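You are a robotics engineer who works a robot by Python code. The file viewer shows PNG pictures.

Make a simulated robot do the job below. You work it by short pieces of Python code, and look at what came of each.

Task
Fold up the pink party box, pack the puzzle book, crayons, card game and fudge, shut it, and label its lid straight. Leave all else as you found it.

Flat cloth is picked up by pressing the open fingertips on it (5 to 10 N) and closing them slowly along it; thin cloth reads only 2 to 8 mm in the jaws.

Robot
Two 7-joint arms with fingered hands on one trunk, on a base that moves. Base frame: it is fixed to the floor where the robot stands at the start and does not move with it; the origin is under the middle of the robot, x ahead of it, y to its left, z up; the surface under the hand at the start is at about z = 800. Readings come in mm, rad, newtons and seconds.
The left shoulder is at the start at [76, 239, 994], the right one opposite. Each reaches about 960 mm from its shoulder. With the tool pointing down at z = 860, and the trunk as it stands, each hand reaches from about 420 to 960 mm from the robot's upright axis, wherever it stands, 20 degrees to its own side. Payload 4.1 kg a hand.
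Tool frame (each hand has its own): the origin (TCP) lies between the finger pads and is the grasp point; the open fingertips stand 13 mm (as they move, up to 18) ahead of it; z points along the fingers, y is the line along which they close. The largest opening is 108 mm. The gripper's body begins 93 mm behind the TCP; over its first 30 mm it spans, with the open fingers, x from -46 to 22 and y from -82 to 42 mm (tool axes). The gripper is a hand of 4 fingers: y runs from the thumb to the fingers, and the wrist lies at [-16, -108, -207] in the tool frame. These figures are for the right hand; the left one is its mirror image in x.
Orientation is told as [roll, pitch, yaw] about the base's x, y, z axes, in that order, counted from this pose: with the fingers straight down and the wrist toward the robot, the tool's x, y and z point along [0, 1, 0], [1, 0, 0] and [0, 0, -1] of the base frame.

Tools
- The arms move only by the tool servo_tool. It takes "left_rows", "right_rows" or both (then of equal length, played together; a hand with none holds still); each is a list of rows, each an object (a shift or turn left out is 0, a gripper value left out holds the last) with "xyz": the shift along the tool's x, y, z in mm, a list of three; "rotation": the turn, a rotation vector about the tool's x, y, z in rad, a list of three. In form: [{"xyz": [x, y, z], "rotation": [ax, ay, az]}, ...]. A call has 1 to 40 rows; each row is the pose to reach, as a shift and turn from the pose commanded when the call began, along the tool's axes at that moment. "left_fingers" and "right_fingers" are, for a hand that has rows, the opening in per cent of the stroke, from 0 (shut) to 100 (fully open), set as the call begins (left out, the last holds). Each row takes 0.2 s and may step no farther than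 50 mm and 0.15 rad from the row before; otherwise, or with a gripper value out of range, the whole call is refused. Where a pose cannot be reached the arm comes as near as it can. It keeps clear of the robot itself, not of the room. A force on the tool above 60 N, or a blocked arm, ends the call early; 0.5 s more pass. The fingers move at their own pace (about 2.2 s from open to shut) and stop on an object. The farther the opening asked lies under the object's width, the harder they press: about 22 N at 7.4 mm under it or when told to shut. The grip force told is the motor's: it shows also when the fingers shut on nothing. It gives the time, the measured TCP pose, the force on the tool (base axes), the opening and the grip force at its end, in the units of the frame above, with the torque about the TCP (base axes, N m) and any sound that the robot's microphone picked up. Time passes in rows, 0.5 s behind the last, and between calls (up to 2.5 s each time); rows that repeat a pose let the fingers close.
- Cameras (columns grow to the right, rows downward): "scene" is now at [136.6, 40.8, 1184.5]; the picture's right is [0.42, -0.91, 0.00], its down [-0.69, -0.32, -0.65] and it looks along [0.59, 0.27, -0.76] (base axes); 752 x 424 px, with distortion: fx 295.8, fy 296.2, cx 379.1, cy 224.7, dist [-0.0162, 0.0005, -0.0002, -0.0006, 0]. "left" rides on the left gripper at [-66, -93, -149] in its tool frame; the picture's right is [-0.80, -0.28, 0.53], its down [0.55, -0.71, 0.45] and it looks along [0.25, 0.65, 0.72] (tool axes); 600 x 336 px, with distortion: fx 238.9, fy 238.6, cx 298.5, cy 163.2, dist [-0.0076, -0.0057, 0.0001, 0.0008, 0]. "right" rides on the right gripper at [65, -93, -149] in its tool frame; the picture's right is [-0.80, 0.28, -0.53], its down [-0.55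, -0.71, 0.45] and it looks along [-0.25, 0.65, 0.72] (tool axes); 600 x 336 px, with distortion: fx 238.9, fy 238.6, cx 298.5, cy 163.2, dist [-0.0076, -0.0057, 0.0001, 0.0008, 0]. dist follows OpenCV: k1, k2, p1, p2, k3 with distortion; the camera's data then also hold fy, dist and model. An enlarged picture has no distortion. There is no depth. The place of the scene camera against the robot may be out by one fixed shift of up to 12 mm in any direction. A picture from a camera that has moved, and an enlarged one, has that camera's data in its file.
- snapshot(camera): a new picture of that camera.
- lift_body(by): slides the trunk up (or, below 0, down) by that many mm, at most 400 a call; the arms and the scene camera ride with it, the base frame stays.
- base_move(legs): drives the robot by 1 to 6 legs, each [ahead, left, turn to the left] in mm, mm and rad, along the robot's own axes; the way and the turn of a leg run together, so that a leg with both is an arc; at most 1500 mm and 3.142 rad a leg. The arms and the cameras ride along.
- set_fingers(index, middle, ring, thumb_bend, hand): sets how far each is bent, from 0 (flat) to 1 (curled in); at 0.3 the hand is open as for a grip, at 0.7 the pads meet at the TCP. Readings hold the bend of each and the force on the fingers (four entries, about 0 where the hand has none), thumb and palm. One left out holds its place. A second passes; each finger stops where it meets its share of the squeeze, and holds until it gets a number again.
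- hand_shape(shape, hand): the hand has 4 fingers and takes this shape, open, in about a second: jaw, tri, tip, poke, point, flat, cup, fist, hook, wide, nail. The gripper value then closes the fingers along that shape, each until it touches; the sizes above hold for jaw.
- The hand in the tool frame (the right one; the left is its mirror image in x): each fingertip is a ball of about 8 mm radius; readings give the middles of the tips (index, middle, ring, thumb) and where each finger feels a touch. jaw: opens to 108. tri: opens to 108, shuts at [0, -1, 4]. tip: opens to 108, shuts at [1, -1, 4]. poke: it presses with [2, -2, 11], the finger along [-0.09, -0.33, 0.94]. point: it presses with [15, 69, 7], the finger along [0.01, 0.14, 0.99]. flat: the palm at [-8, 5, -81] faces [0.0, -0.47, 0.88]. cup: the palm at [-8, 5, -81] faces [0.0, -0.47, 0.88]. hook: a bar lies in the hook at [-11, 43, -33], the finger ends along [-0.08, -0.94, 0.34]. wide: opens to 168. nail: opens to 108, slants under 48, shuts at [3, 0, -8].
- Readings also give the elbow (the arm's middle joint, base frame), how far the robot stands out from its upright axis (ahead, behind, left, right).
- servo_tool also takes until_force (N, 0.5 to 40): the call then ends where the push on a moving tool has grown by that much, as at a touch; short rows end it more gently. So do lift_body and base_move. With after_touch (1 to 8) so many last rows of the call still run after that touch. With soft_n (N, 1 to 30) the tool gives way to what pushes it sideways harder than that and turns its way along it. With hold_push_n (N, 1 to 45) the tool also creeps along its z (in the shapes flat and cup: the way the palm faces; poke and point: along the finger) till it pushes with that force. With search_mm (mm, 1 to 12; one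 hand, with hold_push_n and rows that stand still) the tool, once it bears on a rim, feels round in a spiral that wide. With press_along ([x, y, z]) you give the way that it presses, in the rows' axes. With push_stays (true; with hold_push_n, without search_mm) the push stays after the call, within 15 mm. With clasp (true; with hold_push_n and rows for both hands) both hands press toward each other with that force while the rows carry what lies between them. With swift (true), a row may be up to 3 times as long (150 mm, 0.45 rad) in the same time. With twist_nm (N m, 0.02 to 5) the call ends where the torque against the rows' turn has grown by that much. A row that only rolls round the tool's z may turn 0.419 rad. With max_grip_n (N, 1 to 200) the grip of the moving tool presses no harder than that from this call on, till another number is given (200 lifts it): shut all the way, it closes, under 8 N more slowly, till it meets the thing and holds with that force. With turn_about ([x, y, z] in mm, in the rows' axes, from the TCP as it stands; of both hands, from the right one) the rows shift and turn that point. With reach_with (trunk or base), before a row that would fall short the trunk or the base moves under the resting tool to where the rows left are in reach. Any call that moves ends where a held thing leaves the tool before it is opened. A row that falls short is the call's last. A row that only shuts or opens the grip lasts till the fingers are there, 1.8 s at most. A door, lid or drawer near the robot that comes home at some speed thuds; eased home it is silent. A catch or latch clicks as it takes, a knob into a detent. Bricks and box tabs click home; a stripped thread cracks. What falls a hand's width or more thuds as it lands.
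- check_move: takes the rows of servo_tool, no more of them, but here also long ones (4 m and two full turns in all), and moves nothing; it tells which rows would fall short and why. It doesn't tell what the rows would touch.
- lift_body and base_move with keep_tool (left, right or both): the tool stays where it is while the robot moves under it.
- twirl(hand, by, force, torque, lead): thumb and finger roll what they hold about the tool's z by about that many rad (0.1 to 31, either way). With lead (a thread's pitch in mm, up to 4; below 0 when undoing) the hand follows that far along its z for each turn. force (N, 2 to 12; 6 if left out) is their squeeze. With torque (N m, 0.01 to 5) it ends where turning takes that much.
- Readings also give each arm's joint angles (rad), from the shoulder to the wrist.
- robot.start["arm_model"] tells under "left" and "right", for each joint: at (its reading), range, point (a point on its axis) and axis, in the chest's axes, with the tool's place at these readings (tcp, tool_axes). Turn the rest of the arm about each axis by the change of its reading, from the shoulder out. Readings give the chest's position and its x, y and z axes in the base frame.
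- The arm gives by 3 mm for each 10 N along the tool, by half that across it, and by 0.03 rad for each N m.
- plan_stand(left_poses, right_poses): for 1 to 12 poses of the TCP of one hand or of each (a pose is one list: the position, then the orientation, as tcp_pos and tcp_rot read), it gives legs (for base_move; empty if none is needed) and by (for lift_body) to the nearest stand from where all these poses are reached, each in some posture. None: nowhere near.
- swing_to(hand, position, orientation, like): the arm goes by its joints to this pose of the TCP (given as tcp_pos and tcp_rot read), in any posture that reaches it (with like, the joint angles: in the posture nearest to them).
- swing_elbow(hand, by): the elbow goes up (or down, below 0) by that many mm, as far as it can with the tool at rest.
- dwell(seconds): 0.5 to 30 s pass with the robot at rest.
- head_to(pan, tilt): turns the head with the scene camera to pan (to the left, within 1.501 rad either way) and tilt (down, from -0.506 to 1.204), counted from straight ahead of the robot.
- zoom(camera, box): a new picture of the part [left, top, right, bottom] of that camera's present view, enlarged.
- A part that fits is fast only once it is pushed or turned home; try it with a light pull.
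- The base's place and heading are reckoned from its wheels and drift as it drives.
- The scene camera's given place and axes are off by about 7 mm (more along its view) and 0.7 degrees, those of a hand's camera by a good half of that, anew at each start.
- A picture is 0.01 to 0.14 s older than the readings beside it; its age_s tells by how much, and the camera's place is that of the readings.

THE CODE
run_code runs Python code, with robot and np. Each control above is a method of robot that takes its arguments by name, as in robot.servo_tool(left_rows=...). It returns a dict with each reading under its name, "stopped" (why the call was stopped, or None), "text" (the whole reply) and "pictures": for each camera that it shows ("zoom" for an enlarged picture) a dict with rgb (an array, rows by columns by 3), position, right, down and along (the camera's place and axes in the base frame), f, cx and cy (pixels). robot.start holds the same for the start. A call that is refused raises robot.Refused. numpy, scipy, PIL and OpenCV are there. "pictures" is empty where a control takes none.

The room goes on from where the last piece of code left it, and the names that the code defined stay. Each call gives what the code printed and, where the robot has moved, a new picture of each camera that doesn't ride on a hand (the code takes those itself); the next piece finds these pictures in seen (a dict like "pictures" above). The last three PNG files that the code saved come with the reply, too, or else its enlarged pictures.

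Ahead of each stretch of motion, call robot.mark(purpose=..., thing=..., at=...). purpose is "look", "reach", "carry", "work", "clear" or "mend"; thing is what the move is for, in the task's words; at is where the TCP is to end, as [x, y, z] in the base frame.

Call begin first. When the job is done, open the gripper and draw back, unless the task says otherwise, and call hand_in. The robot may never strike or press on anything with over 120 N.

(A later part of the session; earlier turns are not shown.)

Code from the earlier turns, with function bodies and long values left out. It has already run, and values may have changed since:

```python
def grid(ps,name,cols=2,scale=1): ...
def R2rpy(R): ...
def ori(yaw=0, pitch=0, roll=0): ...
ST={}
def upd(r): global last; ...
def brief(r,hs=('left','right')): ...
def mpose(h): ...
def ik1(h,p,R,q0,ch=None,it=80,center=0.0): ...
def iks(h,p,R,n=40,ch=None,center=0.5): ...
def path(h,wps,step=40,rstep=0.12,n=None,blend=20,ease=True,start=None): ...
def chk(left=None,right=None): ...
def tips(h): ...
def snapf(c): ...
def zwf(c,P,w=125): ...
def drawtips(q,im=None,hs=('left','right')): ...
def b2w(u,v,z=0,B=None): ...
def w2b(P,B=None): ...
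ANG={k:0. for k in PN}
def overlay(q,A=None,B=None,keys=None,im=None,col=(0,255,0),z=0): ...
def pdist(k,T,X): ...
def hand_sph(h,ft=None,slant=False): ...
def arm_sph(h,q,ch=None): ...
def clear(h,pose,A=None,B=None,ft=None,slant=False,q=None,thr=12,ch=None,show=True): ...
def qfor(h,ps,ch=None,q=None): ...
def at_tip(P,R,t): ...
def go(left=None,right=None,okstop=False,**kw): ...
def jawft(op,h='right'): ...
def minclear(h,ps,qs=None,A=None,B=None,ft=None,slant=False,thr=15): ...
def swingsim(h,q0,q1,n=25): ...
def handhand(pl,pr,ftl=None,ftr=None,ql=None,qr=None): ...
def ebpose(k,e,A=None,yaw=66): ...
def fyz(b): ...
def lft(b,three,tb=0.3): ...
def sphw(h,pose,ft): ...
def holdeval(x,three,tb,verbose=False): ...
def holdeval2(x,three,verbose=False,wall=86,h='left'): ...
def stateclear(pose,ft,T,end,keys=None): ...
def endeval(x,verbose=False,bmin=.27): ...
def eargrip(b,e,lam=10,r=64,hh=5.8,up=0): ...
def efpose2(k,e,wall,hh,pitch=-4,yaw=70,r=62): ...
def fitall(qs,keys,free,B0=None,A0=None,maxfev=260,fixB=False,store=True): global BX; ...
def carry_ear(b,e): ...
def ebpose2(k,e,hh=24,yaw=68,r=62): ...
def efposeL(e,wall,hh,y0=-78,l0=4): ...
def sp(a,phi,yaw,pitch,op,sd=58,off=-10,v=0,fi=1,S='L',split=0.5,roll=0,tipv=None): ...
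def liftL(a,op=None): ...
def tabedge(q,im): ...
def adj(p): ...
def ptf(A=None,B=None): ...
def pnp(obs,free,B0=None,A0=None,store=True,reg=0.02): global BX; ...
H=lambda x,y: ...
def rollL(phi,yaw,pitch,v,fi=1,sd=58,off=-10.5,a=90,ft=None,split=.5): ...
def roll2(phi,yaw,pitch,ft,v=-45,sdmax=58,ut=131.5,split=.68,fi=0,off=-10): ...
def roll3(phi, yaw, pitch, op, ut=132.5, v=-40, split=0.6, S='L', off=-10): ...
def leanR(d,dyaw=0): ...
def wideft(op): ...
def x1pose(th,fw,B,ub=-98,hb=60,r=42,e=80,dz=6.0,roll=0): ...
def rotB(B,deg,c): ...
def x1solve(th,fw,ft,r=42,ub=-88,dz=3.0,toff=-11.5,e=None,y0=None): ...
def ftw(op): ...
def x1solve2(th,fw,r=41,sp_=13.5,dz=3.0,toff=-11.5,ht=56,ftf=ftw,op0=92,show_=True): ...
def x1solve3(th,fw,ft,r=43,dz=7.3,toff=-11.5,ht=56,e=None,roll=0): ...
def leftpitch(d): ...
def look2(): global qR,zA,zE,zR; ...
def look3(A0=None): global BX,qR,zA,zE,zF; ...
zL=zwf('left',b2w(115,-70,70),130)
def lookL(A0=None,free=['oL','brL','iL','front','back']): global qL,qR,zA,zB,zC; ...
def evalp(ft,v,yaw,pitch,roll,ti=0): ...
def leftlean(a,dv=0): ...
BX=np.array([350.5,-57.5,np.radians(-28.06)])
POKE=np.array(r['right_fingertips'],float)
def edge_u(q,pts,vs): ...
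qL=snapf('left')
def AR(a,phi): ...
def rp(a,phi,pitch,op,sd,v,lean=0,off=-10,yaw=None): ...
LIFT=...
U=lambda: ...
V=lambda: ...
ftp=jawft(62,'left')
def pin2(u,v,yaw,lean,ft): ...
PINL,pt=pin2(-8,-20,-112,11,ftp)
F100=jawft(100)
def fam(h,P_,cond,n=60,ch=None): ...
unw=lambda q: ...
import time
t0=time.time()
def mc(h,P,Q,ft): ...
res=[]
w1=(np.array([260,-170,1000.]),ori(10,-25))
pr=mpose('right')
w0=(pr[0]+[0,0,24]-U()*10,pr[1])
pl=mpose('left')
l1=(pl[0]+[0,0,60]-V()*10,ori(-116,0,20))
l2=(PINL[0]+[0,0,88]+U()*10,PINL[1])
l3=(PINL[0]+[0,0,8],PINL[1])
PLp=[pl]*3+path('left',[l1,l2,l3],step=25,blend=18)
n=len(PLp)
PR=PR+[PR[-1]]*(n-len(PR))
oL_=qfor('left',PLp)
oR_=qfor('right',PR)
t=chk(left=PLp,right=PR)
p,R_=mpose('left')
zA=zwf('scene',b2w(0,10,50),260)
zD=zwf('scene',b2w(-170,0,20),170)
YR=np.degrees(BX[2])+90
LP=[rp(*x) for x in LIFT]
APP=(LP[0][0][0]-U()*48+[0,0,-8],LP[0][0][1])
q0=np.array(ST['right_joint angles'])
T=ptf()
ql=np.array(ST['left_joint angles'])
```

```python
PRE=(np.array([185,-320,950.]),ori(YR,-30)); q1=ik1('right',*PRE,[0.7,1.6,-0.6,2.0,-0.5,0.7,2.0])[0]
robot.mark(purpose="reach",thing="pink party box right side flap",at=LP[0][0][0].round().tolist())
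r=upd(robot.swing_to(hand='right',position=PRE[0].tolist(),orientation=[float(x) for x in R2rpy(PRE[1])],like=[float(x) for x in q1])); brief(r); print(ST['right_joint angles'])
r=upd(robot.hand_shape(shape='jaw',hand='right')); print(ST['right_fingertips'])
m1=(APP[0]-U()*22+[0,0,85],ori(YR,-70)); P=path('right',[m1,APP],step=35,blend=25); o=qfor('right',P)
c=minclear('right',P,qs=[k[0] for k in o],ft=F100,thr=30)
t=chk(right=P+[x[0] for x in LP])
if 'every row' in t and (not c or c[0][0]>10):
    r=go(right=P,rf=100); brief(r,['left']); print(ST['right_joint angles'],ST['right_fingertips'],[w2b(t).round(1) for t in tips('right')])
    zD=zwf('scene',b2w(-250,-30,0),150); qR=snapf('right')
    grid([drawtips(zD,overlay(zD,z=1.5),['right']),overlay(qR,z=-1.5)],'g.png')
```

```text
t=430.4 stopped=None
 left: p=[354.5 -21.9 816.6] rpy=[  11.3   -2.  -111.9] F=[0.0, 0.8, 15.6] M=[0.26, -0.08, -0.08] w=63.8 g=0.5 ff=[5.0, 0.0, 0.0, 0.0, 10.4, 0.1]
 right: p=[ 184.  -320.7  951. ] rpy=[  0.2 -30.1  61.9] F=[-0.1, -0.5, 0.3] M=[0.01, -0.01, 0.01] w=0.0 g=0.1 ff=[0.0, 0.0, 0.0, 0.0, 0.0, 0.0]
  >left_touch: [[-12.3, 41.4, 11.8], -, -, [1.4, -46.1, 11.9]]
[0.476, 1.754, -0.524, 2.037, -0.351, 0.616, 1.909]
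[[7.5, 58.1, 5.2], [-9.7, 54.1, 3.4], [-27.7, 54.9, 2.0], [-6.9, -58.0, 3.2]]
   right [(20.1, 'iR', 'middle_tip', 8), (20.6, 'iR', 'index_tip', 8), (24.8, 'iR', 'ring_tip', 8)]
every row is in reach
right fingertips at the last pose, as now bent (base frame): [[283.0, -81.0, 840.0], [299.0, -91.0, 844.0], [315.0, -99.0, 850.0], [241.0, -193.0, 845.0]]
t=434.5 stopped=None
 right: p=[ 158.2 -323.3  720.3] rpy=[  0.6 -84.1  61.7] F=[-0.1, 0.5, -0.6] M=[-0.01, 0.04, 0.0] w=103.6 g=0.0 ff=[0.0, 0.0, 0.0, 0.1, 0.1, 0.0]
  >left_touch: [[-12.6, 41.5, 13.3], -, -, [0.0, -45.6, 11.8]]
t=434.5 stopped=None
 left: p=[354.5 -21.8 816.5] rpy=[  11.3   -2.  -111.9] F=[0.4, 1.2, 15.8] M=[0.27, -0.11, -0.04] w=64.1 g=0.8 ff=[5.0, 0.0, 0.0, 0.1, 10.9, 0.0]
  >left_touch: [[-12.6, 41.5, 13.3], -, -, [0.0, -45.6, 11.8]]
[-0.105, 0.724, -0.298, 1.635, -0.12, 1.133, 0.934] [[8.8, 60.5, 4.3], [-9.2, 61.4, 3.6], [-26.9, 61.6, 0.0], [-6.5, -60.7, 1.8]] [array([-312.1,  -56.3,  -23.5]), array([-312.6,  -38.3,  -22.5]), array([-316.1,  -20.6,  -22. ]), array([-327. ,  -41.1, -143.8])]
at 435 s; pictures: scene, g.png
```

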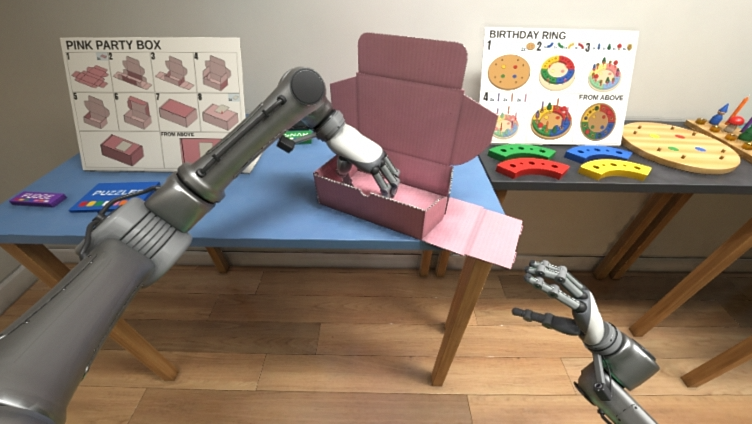

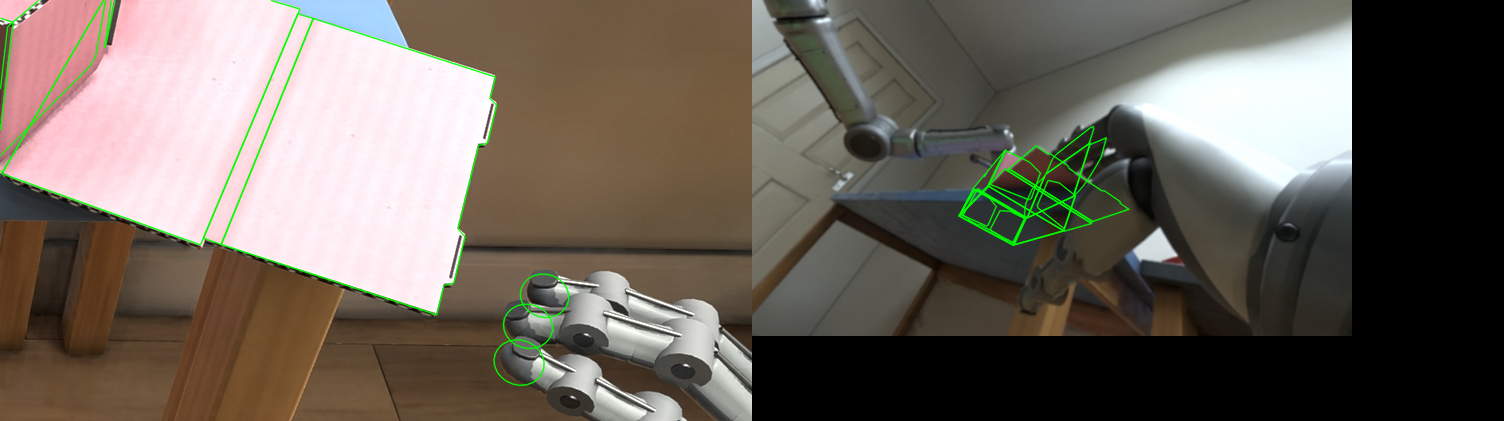

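```python
under=(LP[0][0][0]+[0,0,-7],LP[0][0][1])
robot.mark(purpose="work",thing="pink party box right side flap",at=LP[4][0][0].round().tolist())
P=path('right',[under]+[x[0] for x in LP[:5]],step=16,rstep=0.06,blend=6); print(len(P))
r=go(right=P,rf=88,okstop=True); brief(r,['left']); print([w2b(t).round(1) for t in tips('right')],ST['right_joint angles'])
def lookR(A0=None,free=['oR','brR','iR','efR','ebR','front','back'],fixB=False):
    global zA,zD,qR,qL,zL
    zA=zwf('scene',b2w(-40,10,50),260); zD=zwf('scene',b2w(-140,0,60),150); qR=snapf('right'); qL=snapf('left')
    fitall([zA,zD],['base','oL','front','back','oR','brR','iR','efR','ebR','lid','dR','tuck'],free,A0=A0,maxfev=800,fixB=fixB)
    grid([overlay(zA,z=1.5),drawtips(zD,overlay(zD,z=1.5),['right']),zD,overlay(qR,z=-1.5),qL,qR],'g.png')
lookR({'oR':46,'brR':3,'iR':6,'efR':83,'ebR':83})
```

```text
14
t=438.3 stopped=None
 right: p=[ 200.8 -246.8  847.2] rpy=[  0.4 -66.9  61.2] F=[0.1, -2.1, 0.1] M=[0.08, -0.04, -0.03] w=94.2 g=0.1 ff=[1.3, 0.0, 0.1, 0.1, 0.0, 0.1]
  >left_touch: [[-12.1, 41.8, 11.8], -, -, [0.8, -45.9, 11.9]]
  >right_touch: [[5.8, 61.2, 11.0], -, -, -]
t=438.3 stopped=None
 left: p=[354.5 -21.8 816.5] rpy=[  11.3   -2.  -111.9] F=[1.2, 0.5, 16.0] M=[0.28, -0.07, -0.05] w=64.1 g=0.0 ff=[4.9, 0.0, 0.0, 0.1, 10.8, 0.0]
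  >left_touch: [[-12.1, 41.8, 11.8], -, -, [0.8, -45.9, 11.9]]
  >right_touch: [[5.8, 61.2, 11.0], -, -, -]
[array([-208.8,  -54.8,   93.3]), array([-209.6,  -35.3,   92.7]), array([-213. ,  -18.4,   95. ]), array([-255. ,  -38.7,   -6.9])] [0.08, 0.986, -0.356, 2.039, -0.22, 0.508, 1.232]
B [351.42 -60.71] -27.9 {'oR': 48.1, 'brR': 4.1, 'iR': 5.7, 'efR': 82.7, 'ebR': 83.0, 'front': 84.9, 'back': 88.5} gain 1.176
at 438 s; pictures: scene, g.png
```

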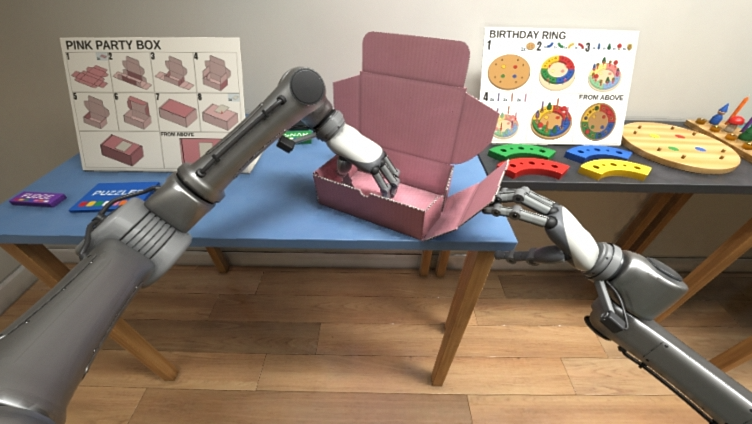

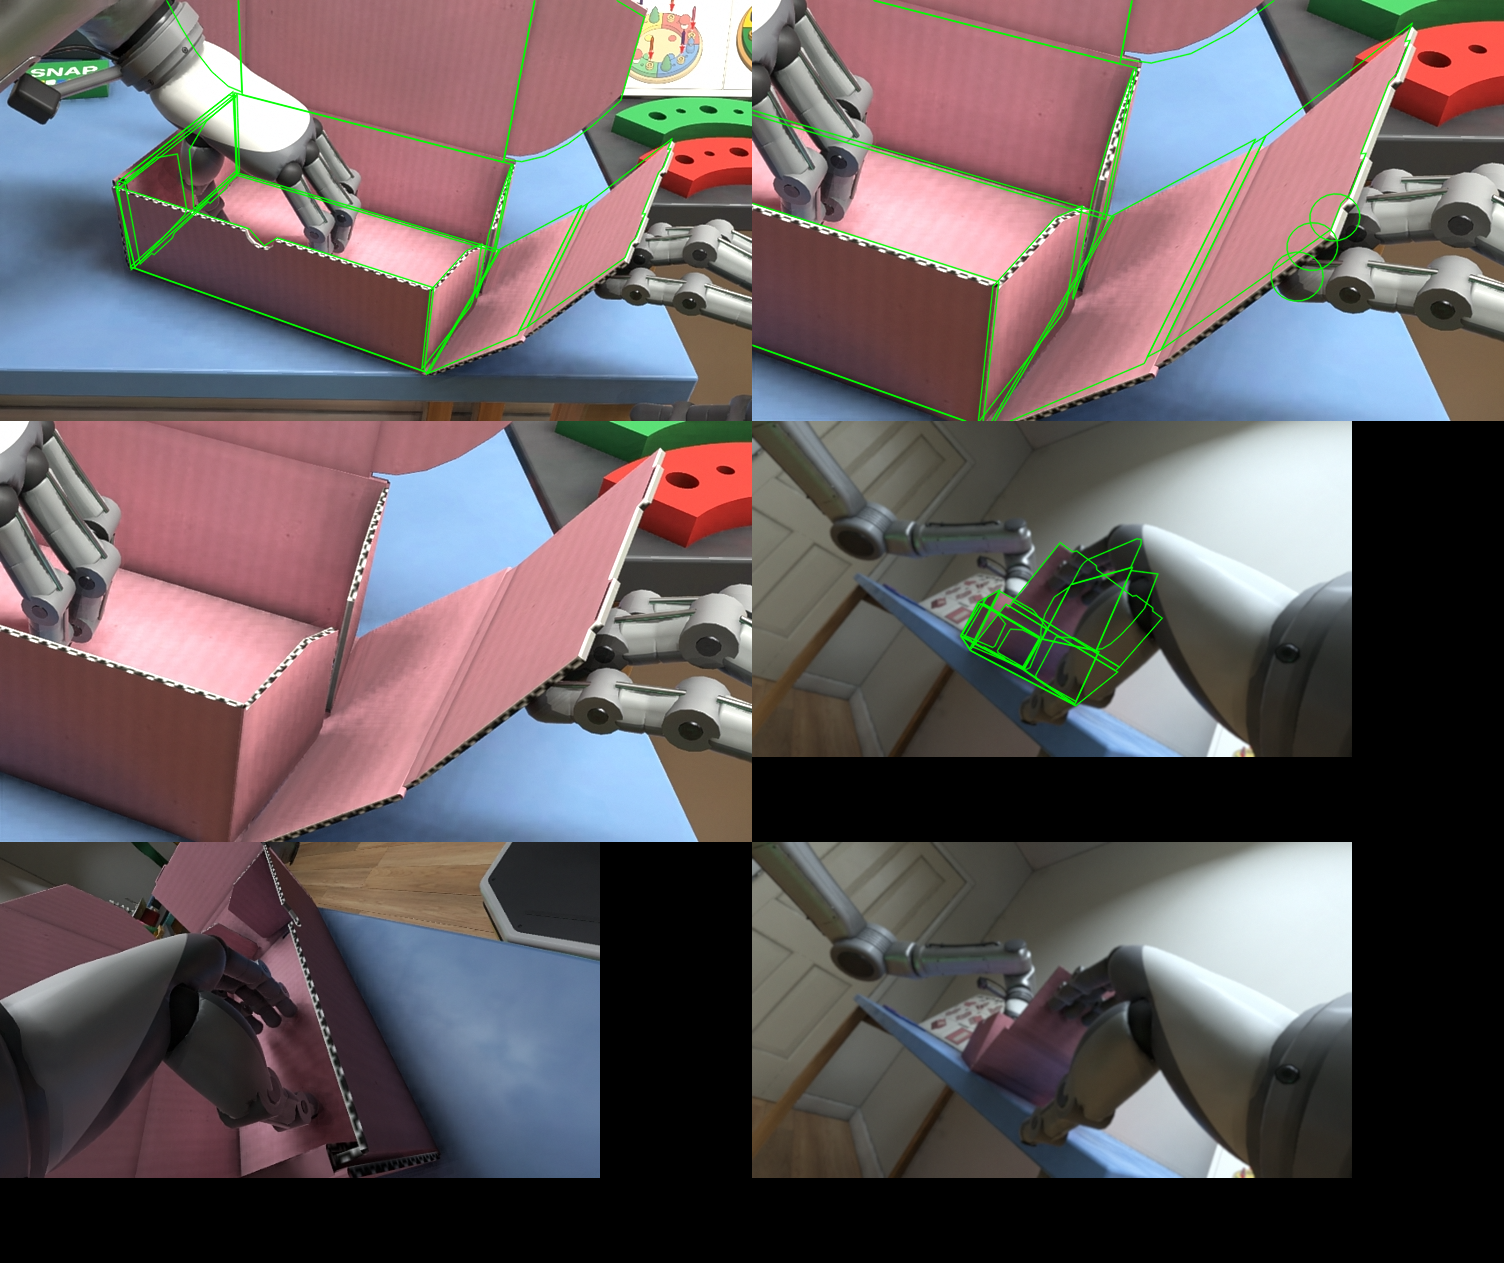

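```python
robot.mark(purpose="work",thing="pink party box right side flap",at=LP[9][0][0].round().tolist())
P=path('right',[x[0] for x in LP[5:10]],step=15,rstep=0.06,blend=6); print(len(P))
t=chk(right=P)
if 'every row' in t:
    r=go(right=P,rf=56,okstop=True); brief(r,['left']); print([w2b(t).round(1) for t in tips('right')],ST['right_joint angles'])
    lookR({'oR':87,'brR':20,'iR':35,'efR':90,'ebR':90,'back':86.5},free=['oR','brR','iR','front','back'])
```

```text
12
every row is in reach
right fingertips at the last pose, as now bent (base frame): [[269.0, -103.0, 933.0], [286.0, -113.0, 934.0], [300.0, -123.0, 937.0], [246.0, -183.0, 859.0]]
t=441.2 stopped=None
 right: p=[ 256.2 -146.6  897.2] rpy=[ -0.3 -44.2  62.3] F=[-1.4, -1.7, 1.4] M=[0.09, -0.08, 0.01] w=60.6 g=0.1 ff=[0.3, 2.6, 0.1, 0.0, 0.1, 0.0]
  >left_touch: [[-12.1, 43.2, 12.3], -, -, [1.6, -45.7, 12.0]]
  >right_touch: [[14.0, 41.8, 12.8], [-10.9, 36.1, 12.7], -, -]
t=441.2 stopped=None
 left: p=[354.4 -21.8 816.5] rpy=[  11.3   -2.  -111.9] F=[0.2, 0.4, 15.1] M=[0.25, -0.08, -0.04] w=64.1 g=0.0 ff=[5.3, 0.1, 0.0, 0.0, 10.3, 0.0]
  >left_touch: [[-12.1, 43.2, 12.3], -, -, [1.6, -45.7, 12.0]]
  >right_touch: [[14.0, 41.8, 12.8], [-10.9, 36.1, 12.7], -, -]
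[array([-90.1, -52.3, 117.8]), array([-90.1, -33.8, 117.2]), array([-93. , -17.1, 120.2]), array([-145.3,  -40.2,   65. ])] [0.915, 1.286, -1.07, 2.086, -0.286, 0.099, 1.663]
B [351.52 -61.05] -27.75 {'oR': 88.8, 'brR': 21.1, 'iR': 36.1, 'front': 84.9, 'back': 85.0} gain 1.065
at 441 s; pictures: scene, g.png
```

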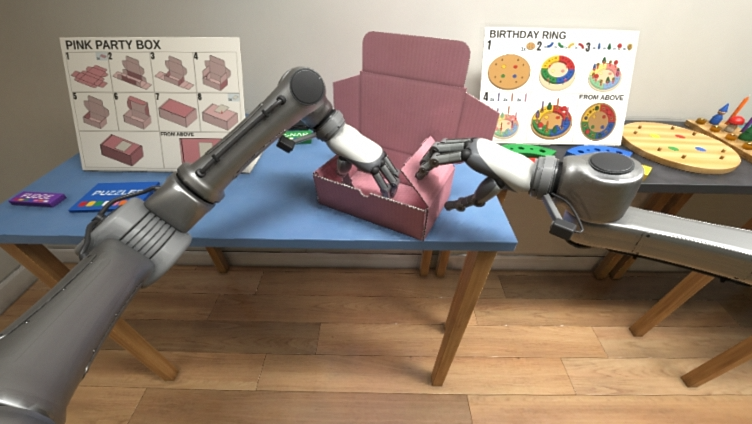

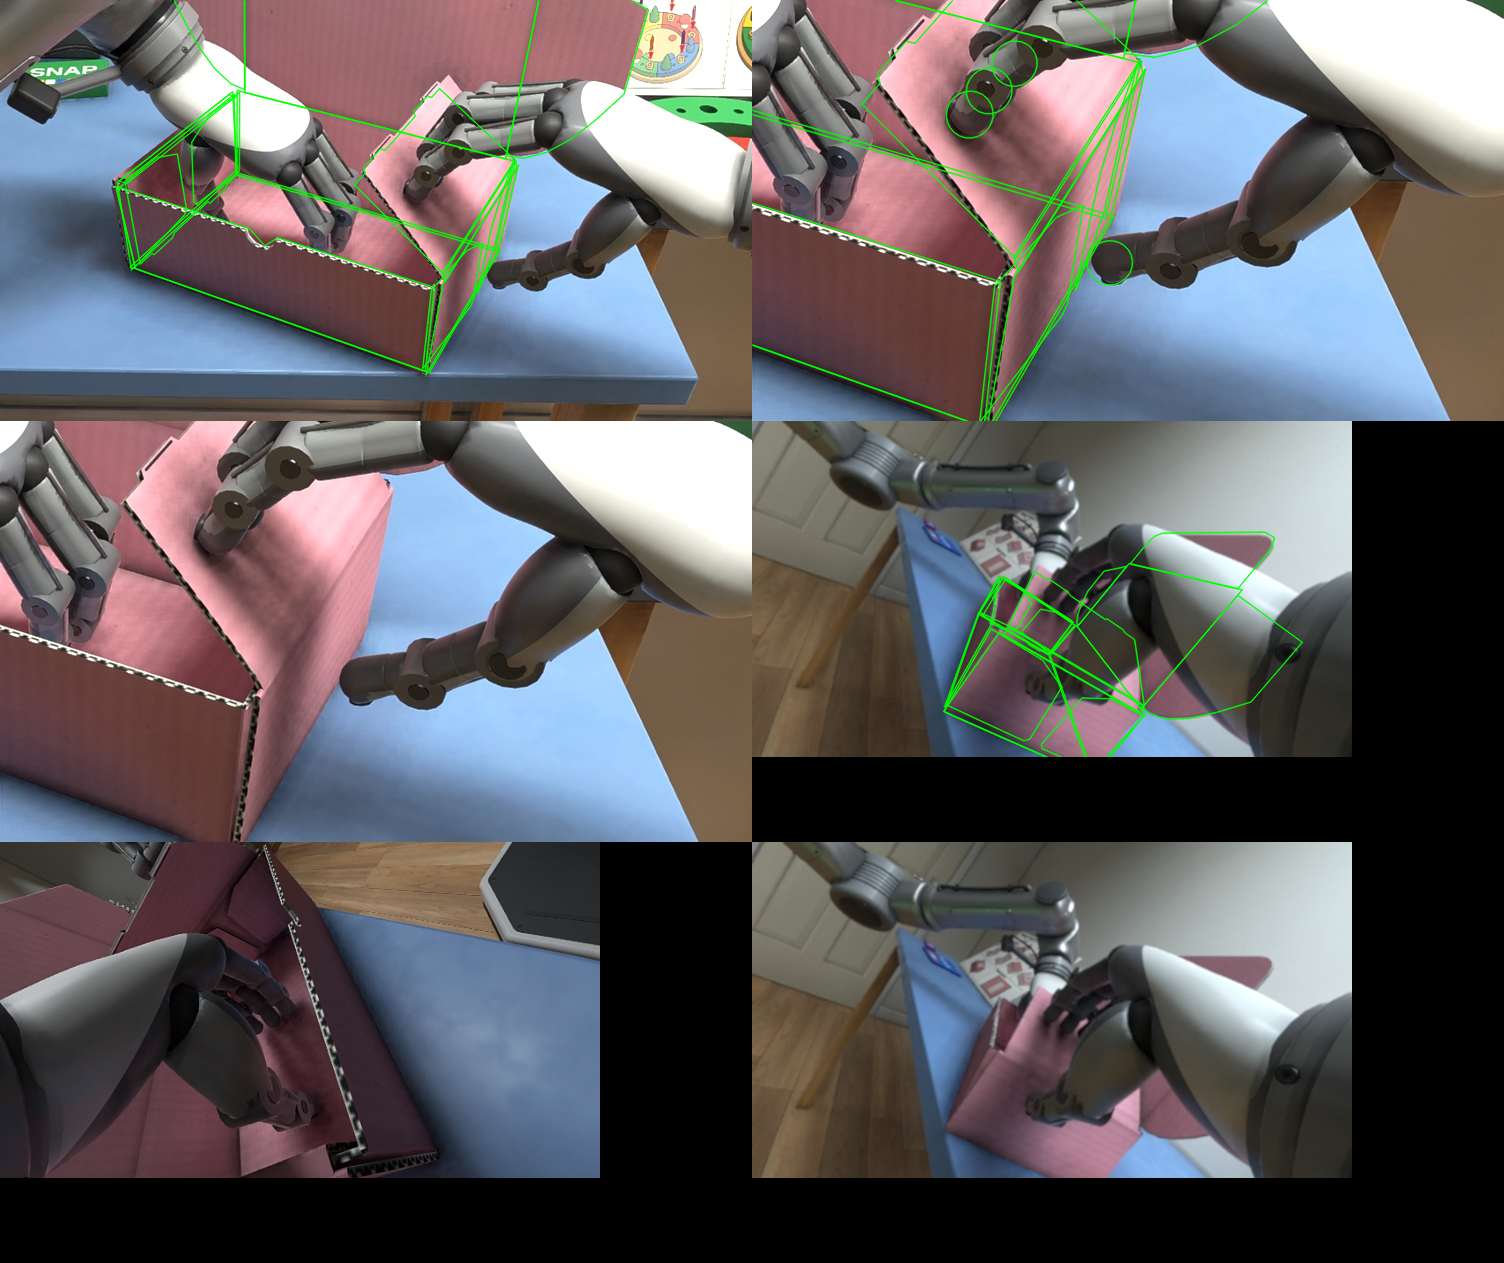

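```python
def rsolve(phi,pitch,op,ut=-131.3,v=-52,lean=0,sdmax=60):
    best=None
    for sd in np.arange(sdmax,25,-0.25):
        P_,A,ft=rp(90,phi,pitch,op,sd,v,lean); e=abs(w2b(P_[0]+P_[1]@ft[3])[0]-ut)
        if best is None or e<best[0]: best=(e,P_,A,ft,sd)
    return best[1:]
RS=[rp(90,70,-43,48,44,-52)+(44,)]+[rsolve(*x) for x in((90,-31,48),(105,-24,48),(120,-15,48),(133,-6,48))]
for P_,A,ft,sd in RS: print(A,sd,P_[0].round(),[w2b(P_[0]+P_[1]@f).round() for f in ft[[0,3]]],[c for c in clear('right',P_,A=A,ft=ft,thr=5,show=False) if not c[2].endswith('_tip')][:3])
P=path('right',[x[0] for x in RS],step=10,rstep=0.07,blend=5); print(len(P))
t=chk(right=P)
if 'every row' in t:
    robot.mark(purpose="work",thing="pink party box right inner wall",at=RS[-1][0][0].round().tolist())
    r=go(right=P,rf=48,okstop=True); brief(r,['left']); print([w2b(t).round(1) for t in tips('right')],ST['right_joint angles'])
    lookR({'oR':89,'brR':45,'iR':88},free=['oR','iR','front','back'])
```

```text
{'oR': 90, 'brR': 24.5, 'iR': 45.5} 44 [ 263. -136.  890.] [array([-80., -52., 106.]), array([-130.,  -40.,   61.])] []
{'oR': 90, 'brR': 31.499999999999996, 'iR': 58.5} 44.5 [ 265. -132.  881.] [array([-73., -52.,  91.]), array([-131.,  -40.,   58.])] []
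{'oR': 90, 'brR': 36.75, 'iR': 68.25} 46.5 [ 266. -131.  872.] [array([-69., -52.,  79.]), array([-131.,  -40.,   52.])] []
{'oR': 90, 'brR': 42.0, 'iR': 78.0} 52.5 [ 267. -129.  862.] [array([-66., -52.,  63.]), array([-131.,  -40.,   47.])] []
{'oR': 90, 'brR': 45.0, 'iR': 88.0} 60.0 [ 267. -129.  851.] [array([-65., -52.,  47.]), array([-132.,  -40.,   41.])] []
13
every row is in reach
right fingertips at the last pose, as now bent (base frame): [[278.0, -89.0, 852.0], [294.0, -100.0, 851.0], [310.0, -107.0, 855.0], [254.0, -163.0, 845.0]]
t=444.3 stopped=None
 right: p=[ 267.8 -125.7  853.1] rpy=[ 0.1 -5.8 62.2] F=[1.2, 0.5, 1.9] M=[0.1, -0.06, -0.03] w=51.2 g=0.1 ff=[0.0, 2.0, 0.0, 0.0, 0.0, 0.0]
  >left_touch: [[-12.1, 42.4, 12.0], -, -, [1.2, -45.9, 12.2]]
  >right_touch: [-, [-10.4, 32.0, 13.9], -, -]
t=444.3 stopped=None
 left: p=[354.6 -21.4 816.5] rpy=[  11.3   -2.  -111.9] F=[1.4, 0.6, 15.9] M=[0.28, -0.12, -0.07] w=64.5 g=0.2 ff=[4.9, 0.0, 0.0, 0.0, 11.0, 0.0]
  >left_touch: [[-12.1, 42.4, 12.0], -, -, [1.2, -45.9, 12.2]]
  >right_touch: [-, [-10.4, 32.0, 13.9], -, -]
[array([-63. , -51.8,  49.1]), array([-61.9, -33.9,  47.7]), array([-62.4, -16.9,  53.6]), array([-129.7,  -41.4,   42.8])] [2.063, 1.061, -2.281, 1.904, -0.323, 0.23, 2.187]
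B [351.5 -61.1] -27.86 {'oR': 88.3, 'iR': 88.0, 'front': 85.2, 'back': 87.2} gain 1.057
at 444 s; pictures: scene, g.png
```

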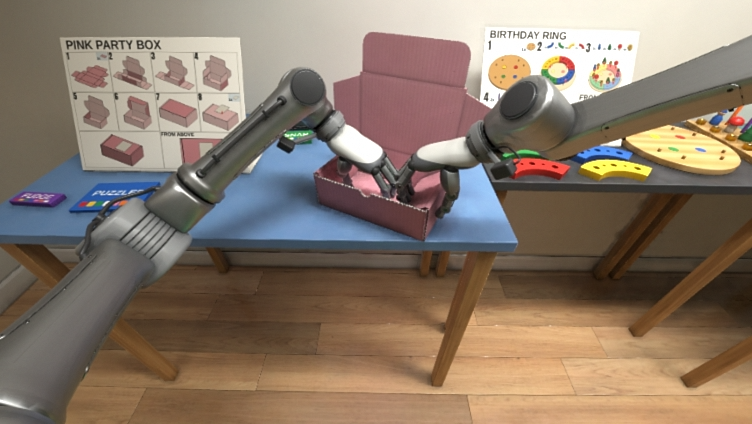

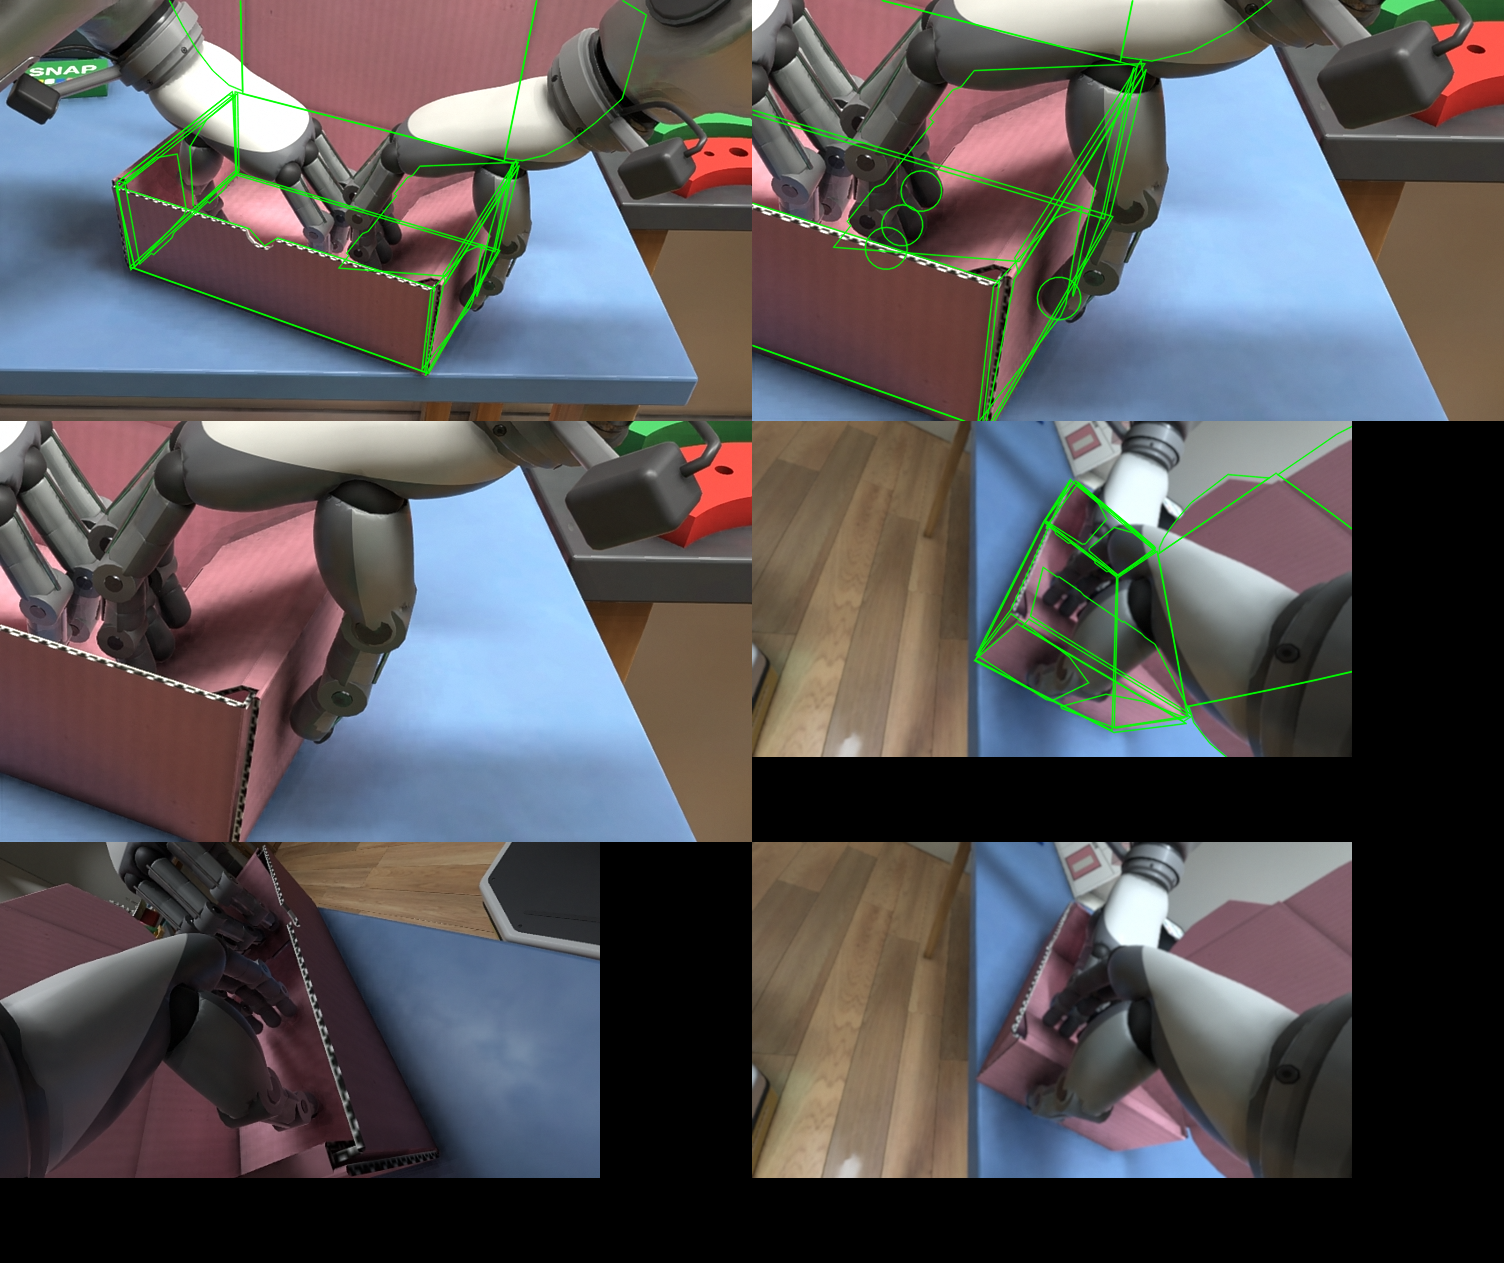

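```python
ANG.update({'oR':89.5,'brR':45,'iR':126,'back':86})
POKEL=POKE*[-1,1,1]; F10=jawft(9); YB=np.degrees(BX[2])
for lean in(-12,-16,-20):
    PF=at_tip(b2w(-104,-50,35),ori(YR,1,lean),F10[0]); k=qfor('right',path('right',[PF],n=5))[-1]
    print(lean,w2b(PF[0]).round(1),k[0].round(2),[c for c in clear('right',PF,ft=F10,thr=12,show=False) if c[1] in('front','lid','dR')])
    for yw,v in((-60,18),(-70,18),(-75,22)):
        PP=at_tip(b2w(-114.5,v,86),ori(YB+yw,-22),POKEL[0]); kl=qfor('left',path('left',[(mpose('left')[0]+[0,0,110],mpose('left')[1]),PP],n=10))[-1]
        print('     ',yw,v,handhand(PP,PF,POKEL,F10,kl[0],k[0]),kl[0].round(2),round(kl[3],2),[c for c in clear('left',PP,ft=POKEL,q=kl[0],thr=25,show=False) if c[2]!='index_tip'][:4])
```

```text
-12 [-116.7  -42.1   41. ] [ 2.29  0.92 -2.54  1.98 -0.45  0.07  2.32] [(11.5, 'front', 'index')]
      -60 18 (-0.1, 'thumb', 'ring') [ 1.14  0.4  -0.57  1.66  1.5  -1.2  -0.31] 0.77 [(13.0, 'brR', 'index'), (13.0, 'iR', 'index'), (18.3, 'oR', 'index')]
      -70 18 (7.7, 'thumb', 'palm') [ 1.19  0.37 -0.54  1.51  1.67 -1.3  -0.54] 0.67 [(13.0, 'brR', 'index'), (13.0, 'iR', 'index'), (18.4, 'oR', 'index'), (25.0, 'lid', 'palm')]
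      -75 22 (14.4, 'thumb', 'palm') [ 1.23  0.34 -0.53  1.4   1.74 -1.37 -0.66] 0.61 [(13.0, 'brR', 'index'), (13.0, 'iR', 'index'), (18.0, 'lid', 'palm'), (18.4, 'oR', 'index')]
-16 [-116.7  -42.5   41.5] [ 2.32  0.88 -2.54  1.96 -0.82  0.06  2.69] [(8.3, 'front', 'index')]
      -60 18 (4.8, 'thumb', 'ring') [ 1.14  0.4  -0.57  1.66  1.5  -1.2  -0.31] 0.77 [(13.0, 'brR', 'index'), (13.0, 'iR', 'index'), (18.3, 'oR', 'index')]
      -70 18 (14.4, 'thumb', 'ring') [ 1.19  0.37 -0.54  1.51  1.67 -1.3  -0.54] 0.67 [(13.0, 'brR', 'index'), (13.0, 'iR', 'index'), (18.4, 'oR', 'index'), (25.0, 'lid', 'palm')]
      -75 22 (21.6, 'thumb', 'palm') [ 1.23  0.34 -0.53  1.4   1.74 -1.37 -0.66] 0.61 [(13.0, 'brR', 'index'), (13.0, 'iR', 'index'), (18.0, 'lid', 'palm'), (18.4, 'oR', 'index')]
-20 [-116.7  -42.9   42.1] [ 2.36  0.84 -2.54  1.94 -1.09  0.06  2.97] [(5.1, 'front', 'index')]
      -60 18 (9.6, 'thumb', 'ring') [ 1.14  0.4  -0.57  1.66  1.5  -1.2  -0.31] 0.77 [(13.0, 'brR', 'index'), (13.0, 'iR', 'index'), (18.3, 'oR', 'index')]
      -70 18 (19.3, 'thumb', 'ring') [ 1.19  0.37 -0.54  1.51  1.67 -1.3  -0.54] 0.67 [(13.0, 'brR', 'index'), (13.0, 'iR', 'index'), (18.4, 'oR', 'index'), (25.0, 'lid', 'palm')]
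      -75 22 (27.3, 'thumb', 'ring') [ 1.23  0.34 -0.53  1.4   1.74 -1.37 -0.66] 0.61 [(13.0, 'brR', 'index'), (13.0, 'iR', 'index'), (18.0, 'lid', 'palm'), (18.4, 'oR', 'index')]
at 444 s; pictures: none, as the robot has not moved
```

```python
PF=at_tip(b2w(-104.5,-49,35),ori(YR,1,-16),F10[0])
ps=[rsolve(150,-2,33,v=-51,lean=-5)[0],rsolve(164,0,20,v=-50,lean=-11)[0],PF]
print(w2b(mpose('right')[0]).round(1),[w2b(p[0]).round(1) for p in ps])
P=path('right',ps,n=7,blend=4)
t=chk(right=P)
if 'every row' in t:
    robot.mark(purpose="work",thing="pink party box right inner wall",at=PF[0].round().tolist())
    r=go(right=P+[P[-1]]*3,rf=0,okstop=True,max_grip_n=14); brief(r,['left']); print([w2b(t).round(1) for t in tips('right')],ST['right_joint angles'])
    lookR({'oR':89,'brR':47,'iR':124},free=['oR','front','back'])
```

```text
[-96.2 -43.8  49.6] [array([-105.2,  -42.4,   41.1]), array([-111.9,  -42. ,   43.2]), array([-117.2,  -41.5,   41.5])]
every row is in reach
right fingertips at the last pose, as now bent (base frame): [[270.0, -116.0, 837.0], [286.0, -123.0, 841.0], [299.0, -130.0, 851.0], [247.0, -179.0, 842.0]]
t=446.8 stopped=None
 right: p=[ 260.  -145.2  844.1] rpy=[-15.8   1.1  61.8] F=[0.0, 3.2, 1.1] M=[0.0, -0.01, 0.04] w=35.6 g=0.1 ff=[0.9, 0.5, 0.6, 0.1, 0.1, 0.0]
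  >left_mean force: [1.14, -0.33, 15.91]
  >left_touch: [[-11.8, 42.8, 12.2], -, -, [1.2, -45.4, 12.2]]
  >right_mean force: [0.58, 2.03, 1.1]
  >right_touch: [[10.0, 31.6, 7.6], [-9.7, 28.9, 8.2], [-26.4, 23.6, 3.1], -]
t=446.8 stopped=None
 left: p=[355.5 -21.6 816.7] rpy=[  11.4   -2.  -111.9] F=[0.8, -0.4, 14.7] M=[0.31, -0.11, -0.06] w=64.5 g=0.5 ff=[4.2, 0.0, 0.1, 0.1, 11.5, 0.1]
  >left_mean force: [1.14, -0.33, 15.91]
  >left_touch: [[-11.8, 42.8, 12.2], -, -, [1.2, -45.4, 12.2]]
  >right_mean force: [0.58, 2.03, 1.1]
  >right_touch: [[10.0, 31.6, 7.6], [-9.7, 28.9, 8.2], [-26.4, 23.6, 3.1], -]
[array([-79.6, -48.3,  32.1]), array([-82.5, -30.3,  39.2]), array([-88.3, -15.7,  47.4]), array([-130.2,  -40.6,   38.4])] [2.339, 0.887, -2.585, 1.998, -0.6, 0.014, 2.464]
B [351.08 -60.68] -28.16 {'oR': 90.6, 'front': 85.6, 'back': 86.4} gain 1.044
at 447 s; pictures: scene, g.png
```

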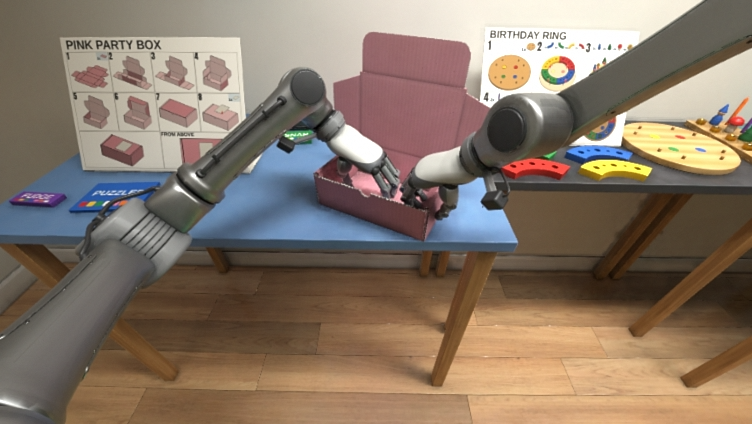

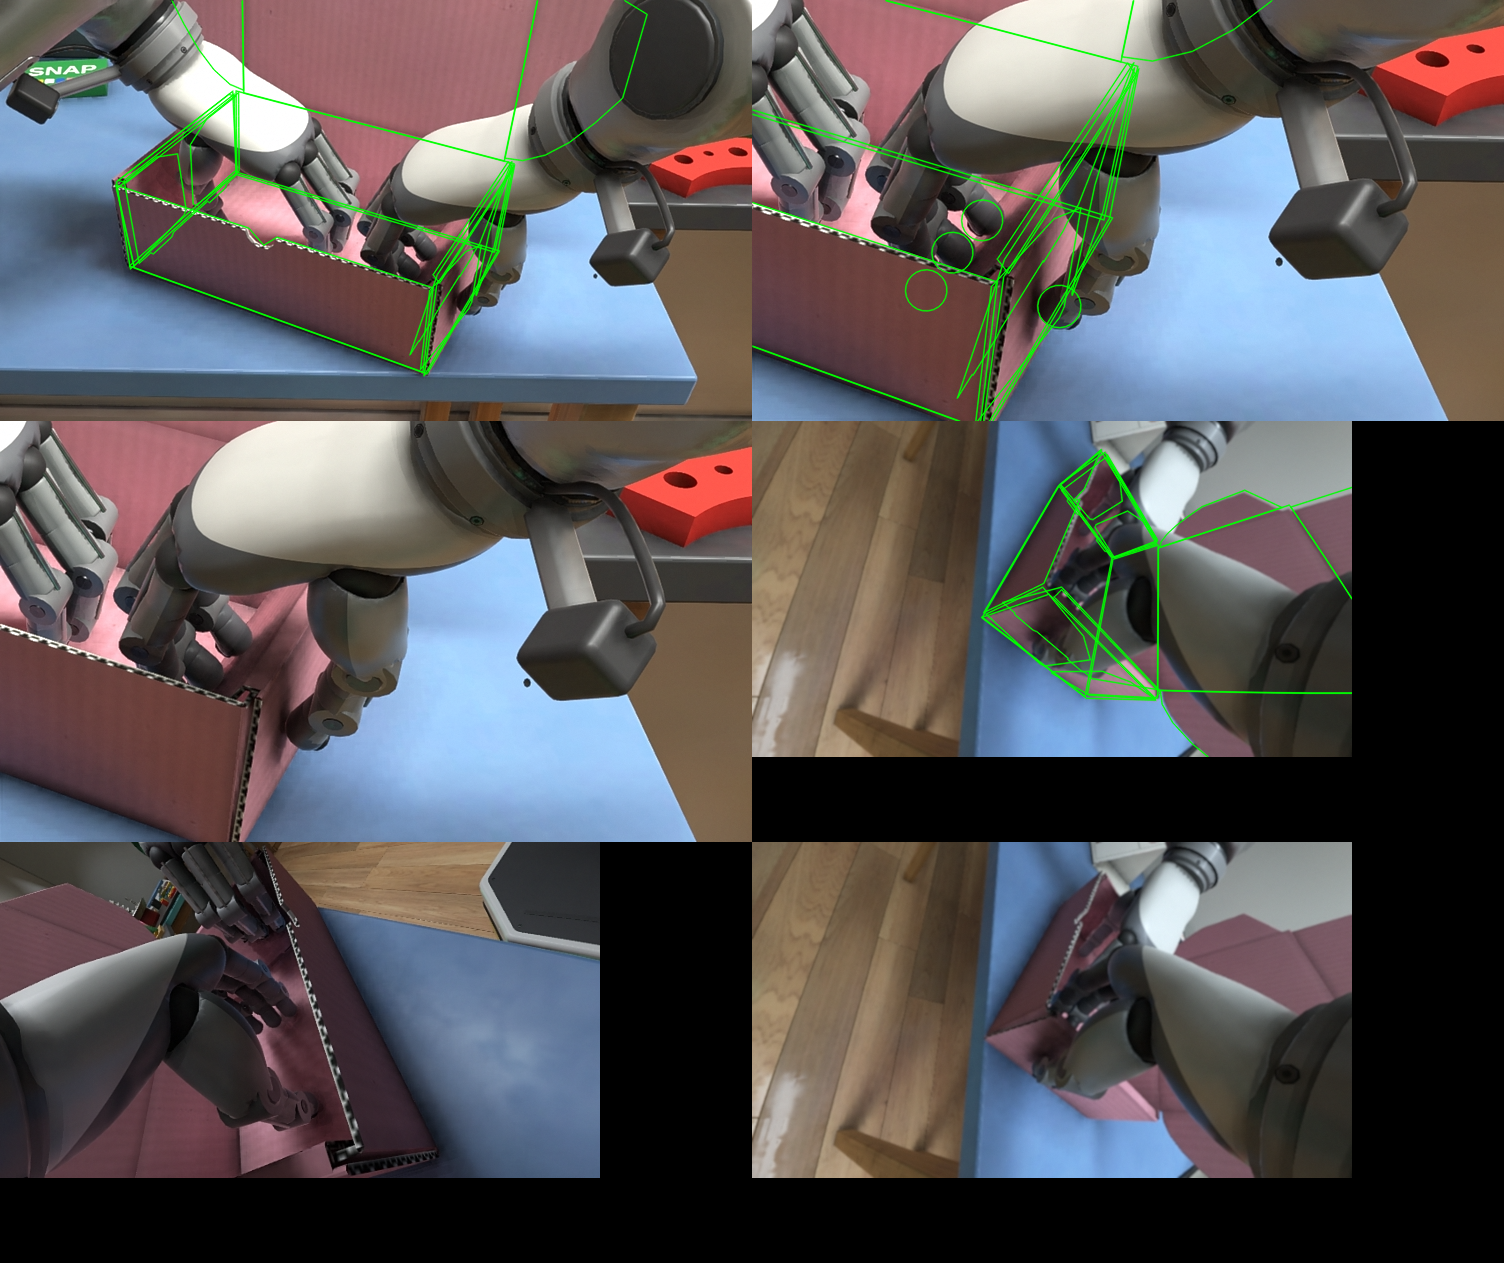

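```python
r=robot.snapshot(camera='scene'); print([k for k in r][:8], r.get('right_width'), r.get('right_finger forces'))
r=upd(robot.dwell(seconds=0.5)); brief(r); print([w2b(t).round(1) for t in tips('right')],ST['right_fingertips'])
z1=zwf('scene',b2w(-117,-72,70),50); z2=zwf('right',b2w(-117,-60,70),120); z3=zwf('left',b2w(-110,-30,30),120); z4=zwf('scene',b2w(-117,30,70),90)
grid([z1,z4,z2,z3],'g.png')
```

```text
['stopped', 'text', 'taken', 'pictures'] None None
t=447.6 stopped=None
 left: p=[355.5 -21.6 816.7] rpy=[  11.4   -2.  -111.9] F=[1.3, -0.6, 16.3] M=[0.32, -0.15, -0.05] w=64.5 g=0.0 ff=[4.7, 0.0, 0.0, 0.0, 11.5, 0.0]
 right: p=[ 259.9 -145.7  843.6] rpy=[-15.8   1.1  61.8] F=[-0.1, -1.1, -0.4] M=[0.0, -0.01, 0.03] w=32.6 g=14.0 ff=[1.8, 0.7, 0.0, 0.1, 4.0, 0.0]
  >left_mean force: [1.24, -0.38, 15.91]
  >left_touch: [[-12.6, 43.0, 12.1], -, -, [1.6, -45.7, 12.0]]
  >right_mean force: [-0.04, 0.9, 1.07]
  >right_touch: [[8.2, 30.2, 7.2], [-8.7, 28.1, 7.5], -, [2.3, -1.5, 1.6]]
[array([-82.3, -47.9,  32.6]), array([-83.8, -29.5,  38.3]), array([-87.7, -14.6,  47.6]), array([-127. ,  -40.9,   38.4])] [[9.2, 35.8, 4.4], [-10.0, 34.2, 4.0], [-26.9, 30.1, -0.8], [1.1, -9.0, 1.6]]
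at 448 s; pictures: scene, g.png
```

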